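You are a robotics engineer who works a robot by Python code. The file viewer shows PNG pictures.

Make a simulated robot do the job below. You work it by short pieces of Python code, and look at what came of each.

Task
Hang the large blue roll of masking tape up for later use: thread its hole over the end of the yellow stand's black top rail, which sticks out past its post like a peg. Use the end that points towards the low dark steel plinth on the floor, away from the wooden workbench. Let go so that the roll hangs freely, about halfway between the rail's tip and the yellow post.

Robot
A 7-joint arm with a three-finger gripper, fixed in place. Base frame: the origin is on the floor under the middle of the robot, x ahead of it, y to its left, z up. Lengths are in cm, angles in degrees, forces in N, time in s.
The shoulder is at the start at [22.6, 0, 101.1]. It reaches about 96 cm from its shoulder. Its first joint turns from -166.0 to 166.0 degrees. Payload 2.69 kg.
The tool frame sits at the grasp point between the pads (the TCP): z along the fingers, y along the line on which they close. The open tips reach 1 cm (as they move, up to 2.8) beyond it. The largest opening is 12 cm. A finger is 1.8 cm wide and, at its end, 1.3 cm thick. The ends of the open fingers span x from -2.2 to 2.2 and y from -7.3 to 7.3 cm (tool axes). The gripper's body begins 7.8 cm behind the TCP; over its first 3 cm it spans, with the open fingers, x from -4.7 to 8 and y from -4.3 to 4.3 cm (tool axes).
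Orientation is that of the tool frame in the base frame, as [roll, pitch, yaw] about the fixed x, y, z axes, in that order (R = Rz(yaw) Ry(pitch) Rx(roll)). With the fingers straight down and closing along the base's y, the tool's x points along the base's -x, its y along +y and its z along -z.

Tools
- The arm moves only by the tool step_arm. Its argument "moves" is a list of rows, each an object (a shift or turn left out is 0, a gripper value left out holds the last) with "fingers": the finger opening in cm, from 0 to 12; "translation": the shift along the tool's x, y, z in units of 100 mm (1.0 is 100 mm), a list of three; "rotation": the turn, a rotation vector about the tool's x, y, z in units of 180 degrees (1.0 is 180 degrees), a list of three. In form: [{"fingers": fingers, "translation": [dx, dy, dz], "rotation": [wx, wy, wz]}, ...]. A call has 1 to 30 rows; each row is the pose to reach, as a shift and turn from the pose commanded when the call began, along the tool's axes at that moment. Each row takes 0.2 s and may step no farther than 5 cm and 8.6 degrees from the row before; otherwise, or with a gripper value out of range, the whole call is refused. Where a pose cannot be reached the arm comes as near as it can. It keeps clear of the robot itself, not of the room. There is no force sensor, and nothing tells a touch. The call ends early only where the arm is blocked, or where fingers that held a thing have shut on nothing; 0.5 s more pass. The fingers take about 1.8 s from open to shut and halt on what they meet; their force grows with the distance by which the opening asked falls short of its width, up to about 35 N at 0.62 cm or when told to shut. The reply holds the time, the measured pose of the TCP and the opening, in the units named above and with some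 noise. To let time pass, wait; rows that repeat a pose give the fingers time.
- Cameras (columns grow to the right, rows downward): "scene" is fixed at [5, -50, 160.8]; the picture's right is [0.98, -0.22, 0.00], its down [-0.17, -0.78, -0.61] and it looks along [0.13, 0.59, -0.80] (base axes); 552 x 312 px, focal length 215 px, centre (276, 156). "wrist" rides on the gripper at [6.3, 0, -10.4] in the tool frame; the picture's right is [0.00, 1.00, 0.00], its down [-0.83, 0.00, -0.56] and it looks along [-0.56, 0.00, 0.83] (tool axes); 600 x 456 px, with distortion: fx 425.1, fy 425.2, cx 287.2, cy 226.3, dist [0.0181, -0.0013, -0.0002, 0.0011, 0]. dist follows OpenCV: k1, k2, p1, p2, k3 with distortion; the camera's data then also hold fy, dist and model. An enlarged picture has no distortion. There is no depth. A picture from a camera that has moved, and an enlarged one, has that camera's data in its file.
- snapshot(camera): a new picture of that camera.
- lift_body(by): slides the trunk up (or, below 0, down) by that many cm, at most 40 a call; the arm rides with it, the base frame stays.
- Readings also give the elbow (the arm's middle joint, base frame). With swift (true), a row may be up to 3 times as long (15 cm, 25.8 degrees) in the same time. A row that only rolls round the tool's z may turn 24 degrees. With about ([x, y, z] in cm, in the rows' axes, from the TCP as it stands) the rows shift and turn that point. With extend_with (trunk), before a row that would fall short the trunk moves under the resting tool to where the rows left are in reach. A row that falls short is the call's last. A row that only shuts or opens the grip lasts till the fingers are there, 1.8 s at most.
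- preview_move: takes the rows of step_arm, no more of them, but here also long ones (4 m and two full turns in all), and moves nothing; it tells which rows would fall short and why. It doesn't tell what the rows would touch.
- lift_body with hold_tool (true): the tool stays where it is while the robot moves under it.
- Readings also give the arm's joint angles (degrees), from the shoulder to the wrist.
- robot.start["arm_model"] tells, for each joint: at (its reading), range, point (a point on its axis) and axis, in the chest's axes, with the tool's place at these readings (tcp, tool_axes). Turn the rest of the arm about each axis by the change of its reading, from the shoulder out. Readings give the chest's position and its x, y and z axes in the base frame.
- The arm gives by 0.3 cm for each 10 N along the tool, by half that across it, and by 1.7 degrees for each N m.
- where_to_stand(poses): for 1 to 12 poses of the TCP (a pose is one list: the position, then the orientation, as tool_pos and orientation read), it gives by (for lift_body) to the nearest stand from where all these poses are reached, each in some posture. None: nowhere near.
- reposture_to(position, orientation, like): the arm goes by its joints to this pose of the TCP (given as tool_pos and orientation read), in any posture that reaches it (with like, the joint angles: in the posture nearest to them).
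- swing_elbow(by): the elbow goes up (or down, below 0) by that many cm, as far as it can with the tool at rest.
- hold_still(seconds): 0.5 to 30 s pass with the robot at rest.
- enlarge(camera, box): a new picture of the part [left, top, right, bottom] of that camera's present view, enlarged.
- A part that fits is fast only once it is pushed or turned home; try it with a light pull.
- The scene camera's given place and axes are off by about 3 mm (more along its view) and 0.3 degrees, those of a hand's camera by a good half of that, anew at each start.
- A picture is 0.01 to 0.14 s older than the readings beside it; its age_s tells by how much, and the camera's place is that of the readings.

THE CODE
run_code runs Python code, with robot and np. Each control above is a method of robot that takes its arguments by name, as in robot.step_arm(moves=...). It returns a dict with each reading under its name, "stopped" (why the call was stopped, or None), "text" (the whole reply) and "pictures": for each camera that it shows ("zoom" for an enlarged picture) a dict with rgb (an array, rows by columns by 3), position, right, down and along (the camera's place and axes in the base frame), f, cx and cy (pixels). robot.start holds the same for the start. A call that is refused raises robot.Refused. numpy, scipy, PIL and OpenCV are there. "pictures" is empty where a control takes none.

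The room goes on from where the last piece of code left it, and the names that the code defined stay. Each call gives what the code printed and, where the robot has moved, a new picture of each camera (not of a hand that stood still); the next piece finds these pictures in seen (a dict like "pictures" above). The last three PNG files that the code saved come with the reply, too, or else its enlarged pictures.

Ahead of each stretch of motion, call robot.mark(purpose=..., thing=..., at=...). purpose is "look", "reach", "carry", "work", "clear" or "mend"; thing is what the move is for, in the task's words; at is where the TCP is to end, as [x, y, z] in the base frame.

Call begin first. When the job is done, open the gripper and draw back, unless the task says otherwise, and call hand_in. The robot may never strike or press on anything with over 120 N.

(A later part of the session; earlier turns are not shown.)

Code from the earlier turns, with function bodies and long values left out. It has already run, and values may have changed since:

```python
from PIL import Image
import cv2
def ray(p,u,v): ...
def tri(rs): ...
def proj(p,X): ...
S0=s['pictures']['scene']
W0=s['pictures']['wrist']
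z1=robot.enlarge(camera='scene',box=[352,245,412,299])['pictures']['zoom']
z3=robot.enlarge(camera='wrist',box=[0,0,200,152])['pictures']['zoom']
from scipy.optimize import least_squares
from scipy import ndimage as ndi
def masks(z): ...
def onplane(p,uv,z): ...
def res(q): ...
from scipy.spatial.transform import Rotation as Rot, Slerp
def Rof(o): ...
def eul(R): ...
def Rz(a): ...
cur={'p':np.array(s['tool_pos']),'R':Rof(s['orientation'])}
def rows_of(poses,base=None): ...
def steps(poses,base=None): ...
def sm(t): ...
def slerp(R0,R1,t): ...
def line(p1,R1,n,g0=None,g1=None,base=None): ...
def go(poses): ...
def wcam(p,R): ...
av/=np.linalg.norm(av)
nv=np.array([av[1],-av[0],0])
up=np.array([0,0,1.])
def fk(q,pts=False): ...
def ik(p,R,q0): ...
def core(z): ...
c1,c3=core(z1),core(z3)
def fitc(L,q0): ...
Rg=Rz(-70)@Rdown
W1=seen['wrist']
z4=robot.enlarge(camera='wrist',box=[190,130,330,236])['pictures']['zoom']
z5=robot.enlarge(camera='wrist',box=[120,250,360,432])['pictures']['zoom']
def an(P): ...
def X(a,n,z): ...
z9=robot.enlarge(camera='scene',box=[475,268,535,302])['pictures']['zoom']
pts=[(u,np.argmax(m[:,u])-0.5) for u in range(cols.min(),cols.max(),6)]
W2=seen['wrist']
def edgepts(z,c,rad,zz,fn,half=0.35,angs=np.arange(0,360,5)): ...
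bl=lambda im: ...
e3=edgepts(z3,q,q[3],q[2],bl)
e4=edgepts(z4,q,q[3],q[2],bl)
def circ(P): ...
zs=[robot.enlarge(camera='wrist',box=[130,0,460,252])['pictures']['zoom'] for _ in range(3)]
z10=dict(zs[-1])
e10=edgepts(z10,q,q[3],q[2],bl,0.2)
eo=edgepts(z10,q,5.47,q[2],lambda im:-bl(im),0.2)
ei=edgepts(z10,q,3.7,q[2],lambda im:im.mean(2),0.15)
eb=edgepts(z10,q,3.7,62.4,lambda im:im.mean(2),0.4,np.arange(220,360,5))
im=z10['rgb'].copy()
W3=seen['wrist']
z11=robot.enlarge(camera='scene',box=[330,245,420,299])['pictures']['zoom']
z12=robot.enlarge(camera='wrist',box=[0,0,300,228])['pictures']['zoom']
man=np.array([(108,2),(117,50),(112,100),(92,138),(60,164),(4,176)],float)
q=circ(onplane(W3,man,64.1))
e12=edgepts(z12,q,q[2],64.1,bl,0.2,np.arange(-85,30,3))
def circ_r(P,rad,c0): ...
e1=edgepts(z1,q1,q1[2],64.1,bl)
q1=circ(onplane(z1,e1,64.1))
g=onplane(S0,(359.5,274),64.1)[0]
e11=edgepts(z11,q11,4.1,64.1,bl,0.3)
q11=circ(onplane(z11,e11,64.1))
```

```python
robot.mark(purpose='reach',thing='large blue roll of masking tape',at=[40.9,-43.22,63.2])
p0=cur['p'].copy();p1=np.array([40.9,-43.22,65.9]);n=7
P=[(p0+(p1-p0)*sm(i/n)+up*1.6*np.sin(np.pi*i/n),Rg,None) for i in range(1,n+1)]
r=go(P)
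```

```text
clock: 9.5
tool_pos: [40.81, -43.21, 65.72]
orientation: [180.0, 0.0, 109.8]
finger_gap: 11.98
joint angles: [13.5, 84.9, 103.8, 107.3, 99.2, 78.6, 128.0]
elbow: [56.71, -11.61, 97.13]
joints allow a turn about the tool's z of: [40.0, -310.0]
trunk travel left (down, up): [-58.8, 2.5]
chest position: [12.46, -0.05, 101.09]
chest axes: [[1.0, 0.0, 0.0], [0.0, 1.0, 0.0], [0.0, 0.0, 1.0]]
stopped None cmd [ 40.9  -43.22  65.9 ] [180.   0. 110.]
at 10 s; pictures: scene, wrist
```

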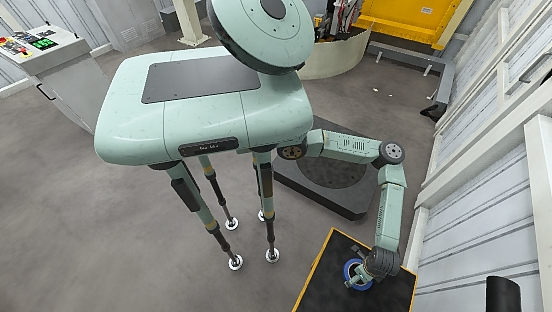

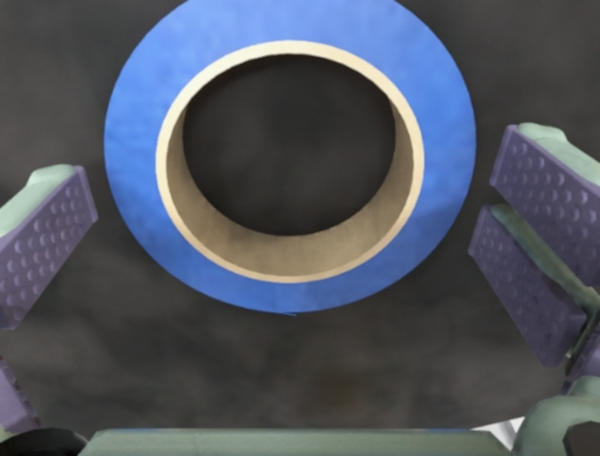

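```python
W4=seen['wrist']
e=edgepts(W4,[40.85,-43.25],4.13,64.1,bl,0.3);eo=edgepts(W4,[40.85,-43.25],5.64,64.1,lambda im:-bl(im),0.3)
for zz in(63.9,64.1,64.3): print(zz,circ(onplane(W4,e,zz)),circ(onplane(W4,eo,zz)))
c=circ(onplane(W4,eo,64.1));print(Rg.T@(np.r_[c[:2],64.1]-r['tool_pos']))
R4=Rof(r['orientation']);print(R4.T@(W4['position']-r['tool_pos']))
for uv in[(82,167),(98,217),(508,126),(491,178),(483,208),(470,250)]:
    print(np.round(Rg.T@(onplane(W4,uv,64.72)[0]-np.r_[c[:2],64.1]),2))
```

```text
63.9 [ 40.86  -43.376   4.253] [ 40.858 -43.386   5.804]
64.1 [ 40.823 -43.277   4.183] [ 40.821 -43.286   5.708]
64.3 [ 40.785 -43.177   4.113] [ 40.783 -43.187   5.613]
[-0.07517886 -0.01565691  1.62      ]
[  6.27835568  -0.10977252 -10.33      ]
[ 0.84 -6.06 -0.62]
[-0.89 -6.03 -0.62]
[ 2.08  6.02 -0.62]
[ 0.48  5.99 -0.62]
[-0.56  6.02 -0.62]
[-2.2   6.01 -0.62]
at 10 s; pictures: none, as the robot has not moved
```

```python
robot.mark(purpose='reach',thing='large blue roll of masking tape',at=[40.89,-43.24,63.35])
P=line([40.89,-43.24,63.35],Rg,4)
P.append((P[-1][0],Rg,10.2))
r=go(P)
```

```text
clock: 11.3
tool_pos: [40.77, -43.43, 63.45]
orientation: [-179.9, 0.0, 109.8]
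finger_gap: 11.2
joint angles: [14.1, 83.2, 105.8, 105.7, 101.1, 76.8, 128.3]
elbow: [56.32, -12.05, 95.73]
joints allow a turn about the tool's z of: [40.0, -320.0]
trunk travel left (down, up): [-58.8, 2.5]
chest position: [12.45, -0.04, 101.09]
chest axes: [[1.0, 0.0, 0.0001], [0.0, 1.0, -0.0001], [-0.0001, 0.0001, 1.0]]
stopped None cmd [ 40.89 -43.24  63.35] [180.   0. 110.]
at 11 s; pictures: scene, wrist
```

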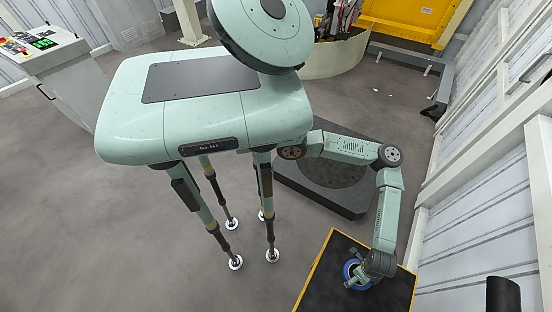

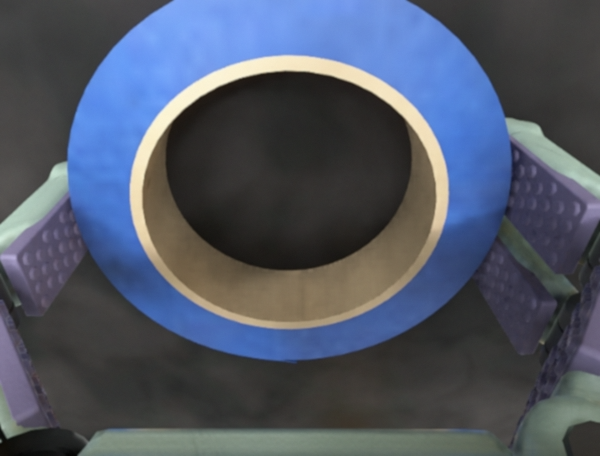

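```python
W5=seen['wrist'];r5=r
print('wall',an(onplane(W0,[(130,95),(303,243),(307,240),(335,265),(342,278),(446,362)],0)))
print('wall scene',an(onplane(S0,[(403,262),(415,208),(421,187),(434,135)],0)))
Rh=np.stack([up,-nv,-av],1);print(np.linalg.det(Rh),eul(Rh))
def bez(C,t):
    C=[np.array(c,float) for c in C]
    while len(C)>1: C=[C[i]*(1-t)+C[i+1]*t for i in range(len(C)-1)]
    return C[0]
p0=cur['p'].copy();pe=X(12,81.3,100.8)
C=[p0,p0+up*20,X(13,66,100),pe];n=28
P=[]
for i in range(1,n+1):
    t=i/n;P.append((bez(C,sm(t)),slerp(Rg,Rh,sm(np.clip((t-0.12)/0.88,0,1))),None))
print(steps(P))
q=np.array(r['joint angles'])
def drail(p):
    a,n_,z=an(p)[0];return np.hypot(max(a-3.3,0),max(np.hypot(n_-81.5,z-101)-2.75,0))
for p,R,_ in P:
    q,e=ik(p,R,q);J=fk(q,True)[2]
    ringp=[p+R@np.array([5.7*np.cos(t),7.5*np.sin(t),1.7]) for t in np.linspace(0,6.28,24)]
    print(np.round(q).astype(int),round(e,1),'elb',an(J[3])[0].round(),'wr',an(J[5])[0].round(),'d wr/cam/ring %.0f %.0f %.0f'%(drail(J[5]),drail(p+R@[8,0,-10]),min(map(drail,ringp))),'low %.1f'%min(x[2] for x in ringp))
for a in(5,-1.5,10):
    q,e=ik(X(a,81.3,100.5),Rh,q);print(np.round(q),e)
print(robot.preview_move(moves=rows_of(P+[(X(-1.5,81.3,100.5),Rh)]))['text'])
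```

```text
wall [[  9.06  96.25   0.  ]
 [ 85.27  97.52   0.  ]
 [ 85.33  95.53   0.  ]
 [101.53  96.06   0.  ]
 [108.39  98.46   0.  ]
 [179.83  97.89   0.  ]]
wall scene [[ 40.62  95.74   0.  ]
 [ 86.41  94.97   0.  ]
 [109.1   95.56   0.  ]
 [180.02  95.82   0.  ]]
solution.py:74: UserWarning: Gimbal lock detected. Setting third angle to zero since it is not possible to uniquely determine all angles.
0.9999999999999998 [ 45.40519678 -90.           0.        ]
(array([0.2, 0.6, 1. , 1.4, 1.7, 2. , 2.2, 2.4, 2.6, 2.7, 2.8, 2.8, 2.8,
       2.8, 2.7, 2.6, 2.4, 2.3, 2.1, 1.9, 1.8, 1.6, 1.4, 1.3, 1. , 0.8,
       0.5, 0.2]), array([0. , 0. , 0. , 0.3, 1.5, 2.6, 3.7, 4.6, 5.4, 6.2, 6.8, 7.3, 7.7,
       8. , 8.2, 8.2, 8.2, 8.1, 7.8, 7.5, 7. , 6.4, 5.7, 4.9, 4. , 3. ,
       1.9, 0.7]))
[ 14  83 106 106 101  77 128] 0.0 elb [31. 48. 96.] wr [-2. 59. 87.] d wr/cam/ring 23 37 40 low 61.9
[ 13  84 105 106 100  77 128] 0.0 elb [31. 48. 96.] wr [-2. 59. 88.] d wr/cam/ring 23 37 39 low 62.5
[ 13  85 104 107  99  78 128] 0.0 elb [31. 48. 97.] wr [-2. 60. 89.] d wr/cam/ring 22 36 38 low 63.6
[ 13  86 103 107  98  79 128] 0.0 elb [32. 48. 98.] wr [-2. 60. 90.] d wr/cam/ring 22 35 37 low 64.9
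[ 12  86 101 108  96  80 128] 0.0 elb [32. 48. 98.] wr [-1. 60. 92.] d wr/cam/ring 21 34 35 low 66.5
[ 11  87  99 107  92  81 129] 0.0 elb [33. 48. 99.] wr [-1. 61. 94.] d wr/cam/ring 19 32 34 low 68.2
[ 10  88  96 106  88  83 129] 0.0 elb [33. 48. 99.] wr [ 0. 62. 96.] d wr/cam/ring 17 31 32 low 70.0
[  9  88  93 105  83  85 129] 0.0 elb [ 34.  47. 100.] wr [ 2. 63. 98.] d wr/cam/ring 16 29 30 low 71.9
[  7  88  90 103  78  87 129] 0.0 elb [ 35.  47. 100.] wr [  4.  65. 100.] d wr/cam/ring 14 27 28 low 73.9
[  6  89  87 100  73  89 128] 0.0 elb [ 36.  46. 100.] wr [  6.  67. 102.] d wr/cam/ring 12 25 26 low 75.9
[  5  89  85  96  68  91 128] 0.0 elb [ 36.  46. 100.] wr [  8.  69. 104.] d wr/cam/ring 11 23 23 low 77.9
[  4  88  82  92  62  94 126] 0.0 elb [ 37.  46. 101.] wr [ 11.  71. 105.] d wr/cam/ring 12 21 20 low 79.9
[  3  88  80  88  57  96 124] 0.0 elb [ 37.  45. 101.] wr [ 14.  73. 106.] d wr/cam/ring 13 19 18 low 81.9
[  3  88  79  83  52  98 122] 0.0 elb [ 37.  45. 101.] wr [ 17.  74. 107.] d wr/cam/ring 15 18 15 low 83.8
[  2  88  77  78  48  99 119] 0.0 elb [ 37.  45. 100.] wr [ 20.  76. 108.] d wr/cam/ring 18 17 12 low 85.6
[  2  87  76  73  43 101 116] 0.0 elb [ 37.  45. 100.] wr [ 23.  77. 108.] d wr/cam/ring 21 17 9 low 87.2
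[  2  87  75  68  39 101 112] 0.0 elb [ 37.  45. 100.] wr [ 26.  79. 107.] d wr/cam/ring 23 17 7 low 88.8
[  3  86  74  64  36 101 108] 0.0 elb [ 37.  45. 100.] wr [ 28.  79. 107.] d wr/cam/ring 25 17 4 low 90.2
[  3  86  73  60  32 100 104] 0.0 elb [37. 45. 99.] wr [ 30.  80. 106.] d wr/cam/ring 27 17 3 low 91.4
[  3  85  73  56  30  99 100] 0.0 elb [37. 45. 99.] wr [ 32.  81. 106.] d wr/cam/ring 29 18 3 low 92.4
[ 4 84 72 54 27 97 96] 0.0 elb [37. 45. 99.] wr [ 34.  81. 105.] d wr/cam/ring 30 18 4 low 93.2
[ 4 84 72 52 25 95 92] 0.0 elb [37. 45. 98.] wr [ 34.  81. 104.] d wr/cam/ring 31 19 5 low 93.9
[ 4 83 71 51 24 92 89] 0.0 elb [37. 45. 98.] wr [ 35.  81. 103.] d wr/cam/ring 32 19 6 low 94.4
[ 4 82 71 50 22 90 86] 0.0 elb [36. 45. 97.] wr [ 35.  81. 102.] d wr/cam/ring 32 19 6 low 94.7
[ 4 82 71 50 22 87 84] 0.0 elb [36. 45. 97.] wr [ 36.  81. 102.] d wr/cam/ring 32 19 7 low 94.9
[ 4 81 71 50 21 85 83] 0.0 elb [36. 45. 97.] wr [ 36.  81. 101.] d wr/cam/ring 32 19 7 low 95.1
[ 4 81 71 50 21 84 82] 0.0 elb [36. 45. 97.] wr [ 36.  81. 101.] d wr/cam/ring 32 19 8 low 95.1
[ 4 81 71 50 20 83 81] 0.0 elb [36. 45. 97.] wr [ 36.  81. 101.] d wr/cam/ring 32 19 8 low 95.2
[ 6. 80. 72. 57. 21. 74. 80.] 0.007016601675452945
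[10. 79. 72. 61. 22. 67. 79.] 0.003883394245240246
[ 5. 80. 71. 53. 21. 81. 81.] 0.009107613752152372
every row is in reach
at 11 s; pictures: scene, wrist
```

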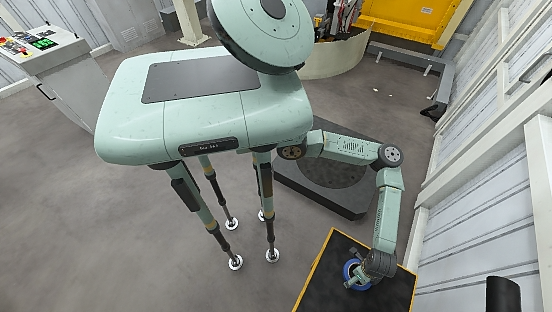

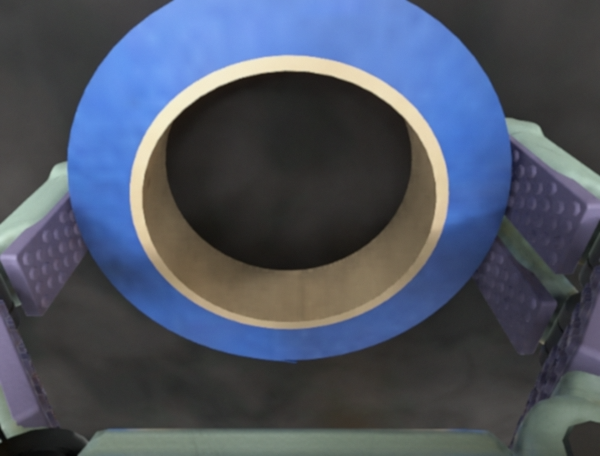

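```python
import warnings;warnings.filterwarnings('ignore')
C=[p0,p0+up*18,X(19,66,95),pe];n=28
P=[(bez(C,sm(i/n)),slerp(Rg,Rh,sm(np.clip((i/n-0.12)/0.88,0,1))),None) for i in range(1,n+1)]
q=np.array(r['joint angles']);dm=99;q4=999
for p,R,_ in P:
    q,e=ik(p,R,q);q4=min(q4,q[3])
    dm=min(dm,min(drail(p+R@np.array([5.7*np.cos(t),7.5*np.sin(t),1.7])) for t in np.linspace(0,6.28,24)))
pv=robot.preview_move(moves=rows_of(P))['text'];print(dm,q4,pv)
if dm>5 and pv.startswith('every'):
    robot.mark(purpose='carry',thing='large blue roll of masking tape',at=pe.tolist())
    r=go(P)
```

```text
5.311140152211512 49.193411426013085 every row is in reach
clock: 17.3
tool_pos: [66.16, -48.66, 100.78]
orientation: [90.0, -90.0, -44.6]
finger_gap: 11.2
joint angles: [3.8, 81.6, 72.4, 50.9, 18.9, 82.4, 81.8]
elbow: [58.09, -5.75, 96.73]
joints allow a turn about the tool's z of: [100.0, -280.0]
trunk travel left (down, up): [-58.8, 2.5]
chest position: [12.6, -0.07, 100.97]
chest axes: [[1.0, 0.0, -0.0001], [0.0, 1.0, 0.0], [0.0001, 0.0, 1.0]]
stopped None cmd [ 66.32 -48.53 100.8 ] [ 45.4 -90.    0. ]
at 17 s; pictures: scene, wrist
```

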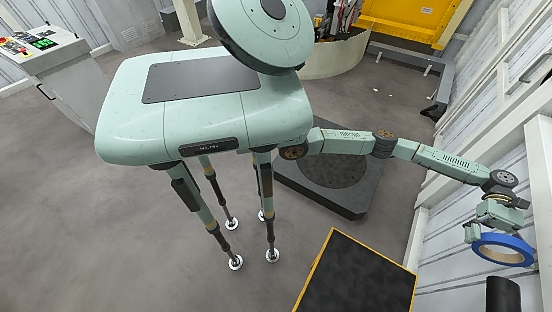

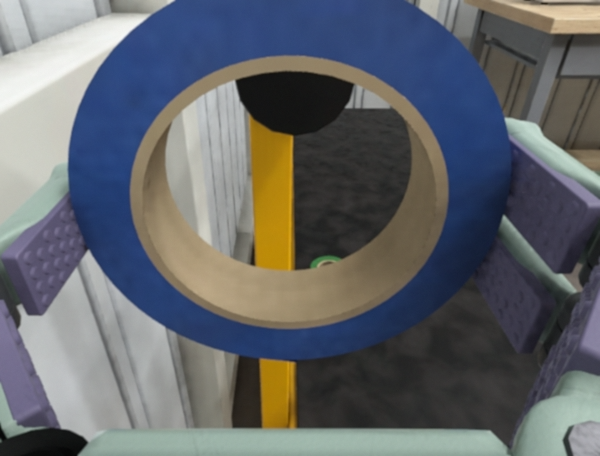

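```python
W6=seen['wrist'];r6=r
z13=robot.enlarge(camera='wrist',box=[110,40,470,345])['pictures']['zoom']
z14=robot.enlarge(camera='wrist',box=[215,55,375,177])['pictures']['zoom']
z15=robot.enlarge(camera='scene',box=[450,222,552,312])['pictures']['zoom']
def edge3(z,c,rad,e1,e2,fn,half=0.3,angs=np.arange(0,360,5)):
    im=ndi.gaussian_filter(fn(z['rgb'].astype(float)),0.8);out=[]
    for t in np.radians(angs):
        rr=np.linspace(rad-half,rad+half,71)
        uv=proj(z,c+np.outer(rr,e1*np.cos(t)+e2*np.sin(t)))
        if uv.min()<2 or uv[:,0].max()>im.shape[1]-3 or uv[:,1].max()>im.shape[0]-3: continue
        v=ndi.map_coordinates(im,[uv[:,1],uv[:,0]],order=1);g=ndi.gaussian_filter1d(np.gradient(v),2)
        out.append(uv[np.argmax(g)])
    return np.array(out)
def ona(z,uv,a):
    out=[]
    for u,v in np.atleast_2d(uv):
        o,d=ray(z,u,v);p=o+d*(a-o@av)/(d@av);out.append([p@nv,p[2]])
    return np.array(out)
print('tcp',an(r['tool_pos']),'cam',an(z13['position']))
er=edge3(z13,X(12.65,81.3,100.8),4.13,nv,up,bl,0.3)
for a in(12.4,12.6,12.8): print('ring back face',a,circ(ona(z13,er,a)))
g=circ(ona(W6,[(237,82),(245,108),(270,129),(296,135),(325,127),(346,108),(354,86)],2.5));print(g)
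et=edge3(z14,X(2.5,g[0],g[1]),g[2],nv,up,lambda im:np.log(im.mean(2)+10),0.25,np.arange(190,350,3))
for a in(1.5,2,2.5,3,3.5): print('tip',a,circ(ona(z14,et,a)),circ(ona(z9,pts[2:-2],a)))
```

```text
tcp [[ 11.8   81.28 100.78]] cam [[ 22.15  81.35 106.95]]
ring back face 12.4 [ 81.286 100.635   4.252]
ring back face 12.6 [ 81.287 100.765   4.165]
ring back face 12.8 [ 81.289 100.894   4.077]
[ 80.947 101.809   2.681]
tip 1.5 [ 80.971 101.583   2.848] [ 79.458 103.611   2.574]
tip 2 [ 80.98  101.713   2.779] [ 80.065 102.759   2.613]
tip 2.5 [ 80.989 101.843   2.71 ] [ 80.672 101.908   2.651]
tip 3 [ 80.999 101.973   2.641] [ 81.28  101.057   2.69 ]
tip 3.5 [ 81.008 102.103   2.572] [ 81.887 100.206   2.728]
at 17 s; pictures: 037_zoom.png, 038_zoom.png, 039_zoom.png
```

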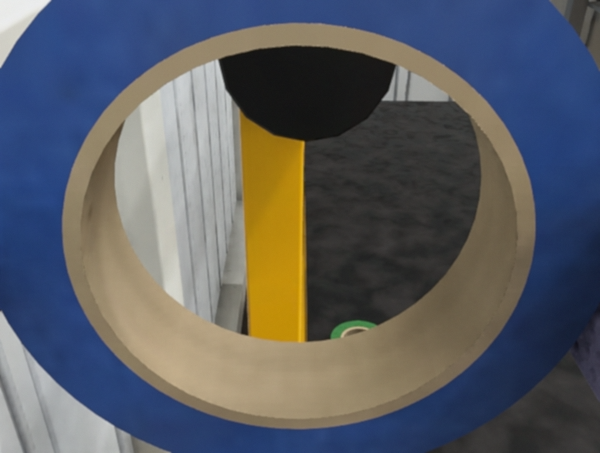

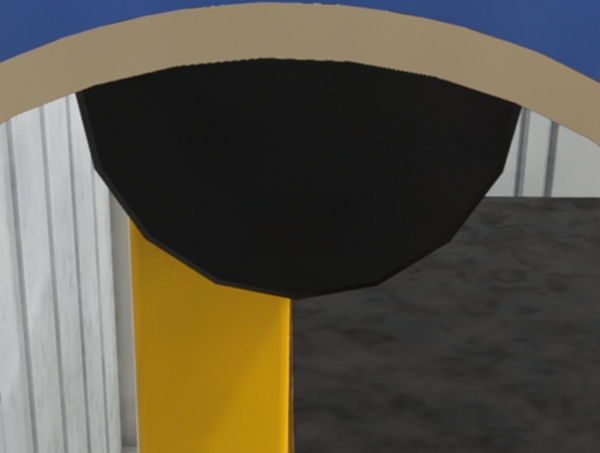

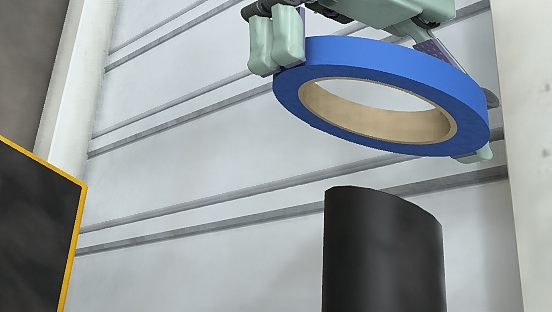

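```python
cf=X(10.18,81.29,100.82)
ef=edge3(z15,cf,4.13,nv,up,bl,0.9,np.r_[np.arange(0,360,5)])
g=circ(ona(z15,ef,10.18));print(g)
ef=edge3(z15,X(10.18,g[0],g[1]),g[2],nv,up,bl,0.4);g=circ(ona(z15,ef,10.18));print(g)
d1=X(10.18,g[0],g[1])-S0['position'];d2=cf-S0['position'];d1/=np.linalg.norm(d1);d2/=np.linalg.norm(d2)
Rc=Rot.from_rotvec(np.cross(d1,d2)).as_matrix();print(np.degrees(np.linalg.norm(np.cross(d1,d2))))
def cal(z):
    z=dict(z)
    for k in('right','down','along'): z[k]=Rc@z[k]
    return z
for a in(2.4,2.6,2.8,3.0): print('tip',a,circ(ona(z14,et,a)),circ(ona(cal(z9),pts[2:-2],a)))
# post: its corner edge nearest the robot on the tip side
def vline(z,uv):
    o,d=ray(z,*uv);o=o.copy();o[2]=0;d=d.copy();d[2]=0;return o,d/np.linalg.norm(d)
for L in([(z5,(267,441)),(z14,(288,400))],[(z5,(314,52)),(z14,(288,400))],[(W2,(241,425)),(z14,(288,400))]):
    print(an(tri([vline(*l) for l in L])[0]))
print(ona(z14,[(136,400),(288,400)],-5.7))
# rail direction from the deck's long edge
print(an(onplane(W6,[(293,140),(296,420),(356,108)],61.7)))
```

```text
[ 80.688 101.305   4.104]
[ 80.689 101.311   4.102]
0.2896102675410915
tip 2.4 [ 80.988 101.817   2.724] [ 81.169 101.543   2.658]
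tip 2.6 [ 80.991 101.869   2.696] [ 81.416 101.199   2.673]
tip 2.8 [ 80.995 101.921   2.669] [ 81.662 100.856   2.689]
tip 3.0 [ 80.999 101.973   2.641] [ 81.909 100.512   2.704]
[[-6.12 80.97  0.  ]]
[[-6.29 80.97  0.  ]]
[[-5.88 80.97  0.  ]]
[[83.89465259 93.76871162]
 [80.97365004 93.78585132]]
[[ -88.03   79.61   61.7 ]
 [  -5.9    80.14   61.7 ]
 [-115.2    58.73   61.7 ]]
at 17 s; pictures: none, as the robot has not moved
```

```python
pt=X(-1.35,81.0,101.72)
robot.mark(purpose='carry',thing='large blue roll of masking tape',at=pt.tolist())
n=13;P=[]
for i in range(1,n+1):
    a=12+(-1.35-12)*sm(i/n);w=sm(min(1,(12-a)/6))
    P.append((X(a,81.3+(81.0-81.3)*w,100.8+(101.72-100.8)*w),Rh,None))
r=go(P);print(an(r['tool_pos']))
```

```text
clock: 20.2
tool_pos: [56.53, -58.02, 101.76]
orientation: [101.4, -90.0, -56.0]
finger_gap: 11.2
joint angles: [9.6, 80.4, 72.6, 62.4, 21.6, 66.0, 78.3]
elbow: [57.3, -9.33, 96.19]
joints allow a turn about the tool's z of: [110.0, -280.0]
trunk travel left (down, up): [-58.8, 2.5]
chest position: [12.6, -0.07, 100.97]
chest axes: [[1.0, 0.0, -0.0001], [0.0, 1.0, 0.0001], [0.0001, -0.0001, 1.0]]
stopped None cmd [ 56.73 -57.83 101.72] [ 45.4 -90.    0. ]
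[[ -1.63  80.99 101.76]]
at 20 s; pictures: scene, wrist
```

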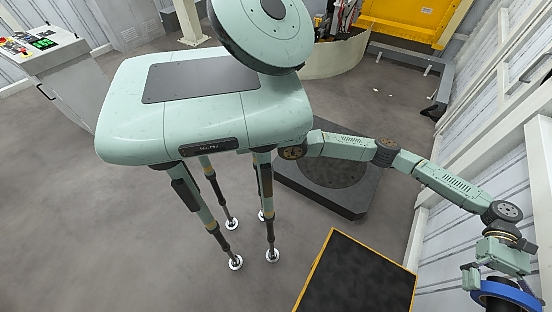

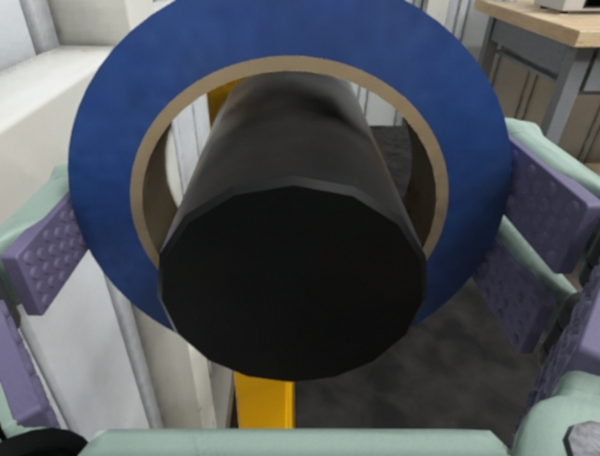

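```python
W7=seen['wrist']
z16=robot.enlarge(camera='wrist',box=[100,40,500,440])['pictures']['zoom']
V=[(296,176),(236,188),(186,216),(159,258),(160,302),(195,347),(292,379),(340,374),(390,350),(420,312),(427,262),(404,220),(357,187)]
for a in(2.0,2.2,2.4,2.6): print(a,circ(ona(W7,V,a)),circ(ona(z14,et,a)))
er=edge3(W7,X(-0.75,81,101.8),4.13,nv,up,bl,0.3,np.arange(-10,190,5))
for a in(-0.9,-0.75,-0.6): print('ring',a,circ(ona(W7,er,a)))
for a in(-5.5,-6,-6.5): print(ona(W7,[(236,400),(293,400)],a).round(2).tolist(),ona(z14,[(136,400),(288,400)],a).round(2).tolist())
Image.fromarray((255*(z16['rgb']/255.)**0.6).astype(np.uint8)).save('z16.png')
```

```text
2.0 [ 80.811 101.56    2.87 ] [ 80.98  101.713   2.779]
2.2 [ 80.816 101.747   2.785] [ 80.984 101.765   2.751]
2.4 [ 80.821 101.933   2.7  ] [ 80.988 101.817   2.724]
2.6 [ 80.825 102.12    2.616] [ 80.991 101.869   2.696]
ring -0.9 [ 80.894 101.629   4.223]
ring -0.75 [ 80.895 101.726   4.158]
ring -0.6 [ 80.897 101.823   4.093]
[[83.68, 86.75], [80.52, 86.78]] [[83.88, 93.86], [80.98, 93.88]]
[[83.77, 86.02], [80.5, 86.04]] [[83.92, 93.63], [80.97, 93.64]]
[[83.86, 85.28], [80.49, 85.3]] [[83.97, 93.39], [80.96, 93.41]]
at 20 s; pictures: z16.png
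```

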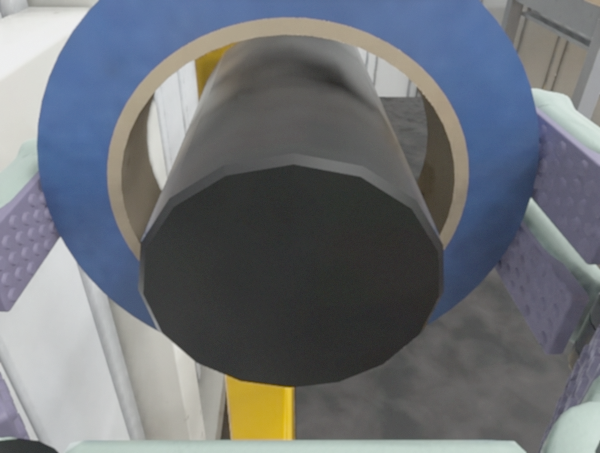

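```python
pl=X(-1.33,80.95,100.72)
robot.mark(purpose='carry',thing='large blue roll of masking tape',at=pl.tolist())
r=go(line(pl,Rh,3))
robot.mark(purpose='clear',thing='large blue roll of masking tape',at=pl.tolist())
r=go([(pl,Rh,12)])
```

```text
clock: 21.3
tool_pos: [56.55, -57.98, 100.65]
orientation: [124.6, -90.0, -79.3]
finger_gap: 11.2
joint angles: [9.4, 79.5, 72.8, 62.6, 22.0, 66.1, 79.0]
elbow: [57.1, -9.19, 95.43]
joints allow a turn about the tool's z of: [100.0, -290.0]
trunk travel left (down, up): [-58.8, 2.5]
chest position: [12.6, -0.07, 100.97]
chest axes: [[1.0, 0.0, -0.0001], [0.0, 1.0, 0.0001], [0.0001, -0.0001, 1.0]]
stopped None cmd [ 56.71 -57.78 100.72] [ 45.4 -90.    0. ]
clock: 21.8
tool_pos: [56.55, -57.98, 100.65]
orientation: [112.3, -90.0, -66.8]
finger_gap: 11.98
joint angles: [9.4, 79.5, 72.8, 62.6, 22.0, 66.1, 79.0]
elbow: [57.1, -9.19, 95.43]
joints allow a turn about the tool's z of: [100.0, -290.0]
trunk travel left (down, up): [-58.8, 2.5]
chest position: [12.6, -0.07, 100.97]
chest axes: [[1.0, 0.0, 0.0], [0.0, 1.0, 0.0], [0.0, 0.0, 1.0]]
stopped None cmd [ 56.71 -57.78 100.72] [ 45.4 -90.    0. ]
at 22 s; pictures: scene, wrist
```

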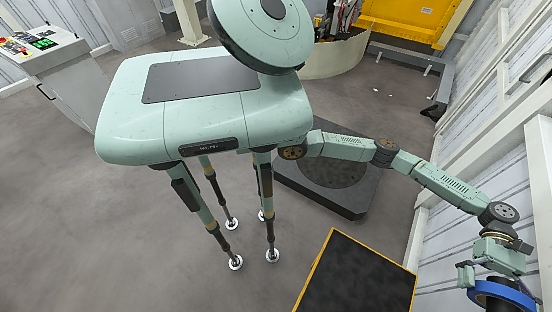

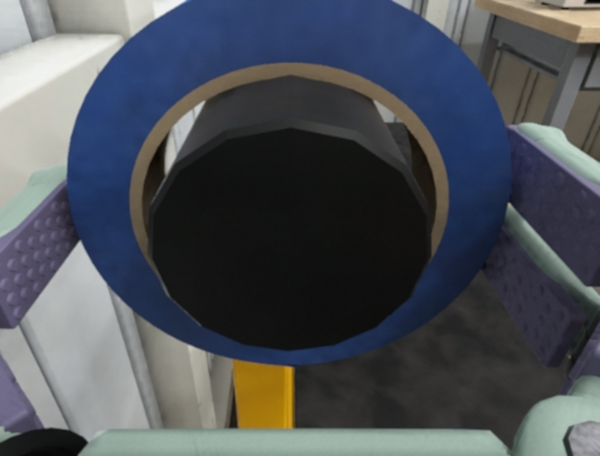

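```python
pb=X(14,80.95,100.72)
robot.mark(purpose='clear',thing='large blue roll of masking tape',at=pb.tolist())
r=go(line(pb,Rh,9))
z17=robot.enlarge(camera='scene',box=[450,245,552,312])['pictures']['zoom']
z18=robot.enlarge(camera='wrist',box=[130,0,450,243])['pictures']['zoom']
er=edge3(z18,X(-0.7,81,100.6),4.13,nv,up,bl,0.3,np.arange(170,370,5))
for a in(-1.2,-0.7,-0.2): print('ring',a,circ(ona(z18,er,a)))
```

```text
clock: 24.1
tool_pos: [67.42, -47.01, 100.79]
orientation: [111.9, -89.9, -66.4]
finger_gap: 11.98
joint angles: [3.0, 81.2, 71.0, 49.3, 19.9, 85.2, 81.7]
elbow: [58.03, -5.37, 96.78]
joints allow a turn about the tool's z of: [100.0, -280.0]
trunk travel left (down, up): [-58.8, 2.5]
chest position: [12.61, 0.13, 101.1]
chest axes: [[1.0, 0.0001, 0.0], [-0.0001, 1.0, 0.0001], [0.0, -0.0001, 1.0]]
stopped None cmd [ 67.47 -46.86 100.72] [ 45.4 -90.    0. ]
ring -1.2 [ 81.126 100.389   4.237]
ring -0.7 [ 81.127 100.517   4.154]
ring -0.2 [ 81.128 100.646   4.07 ]
at 24 s; pictures: scene, wrist, 047_zoom.png, 048_zoom.png
```

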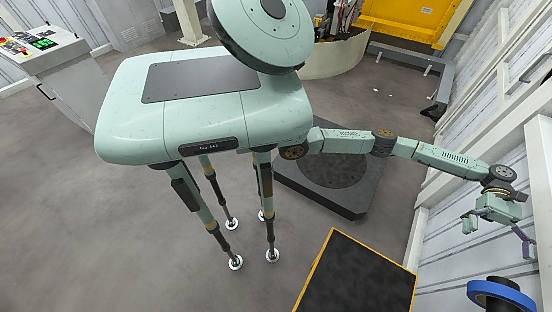

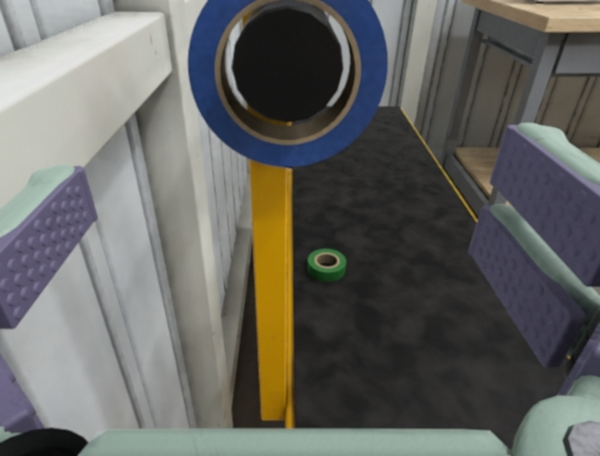

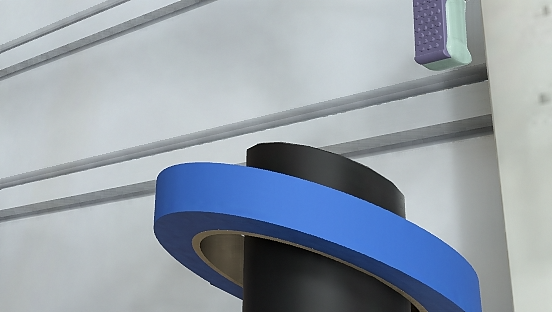

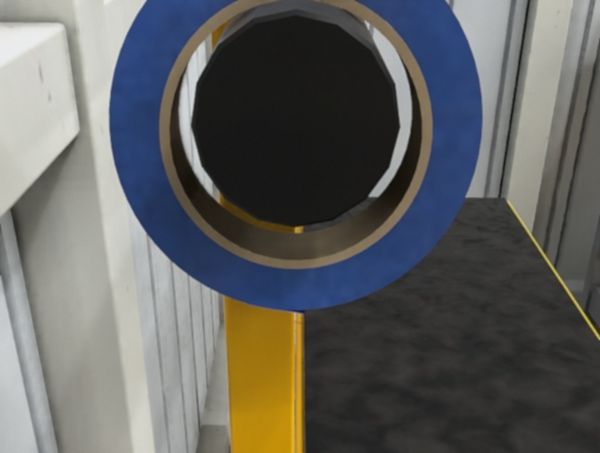

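Request:
hand_in()

```text
Handed in.
```

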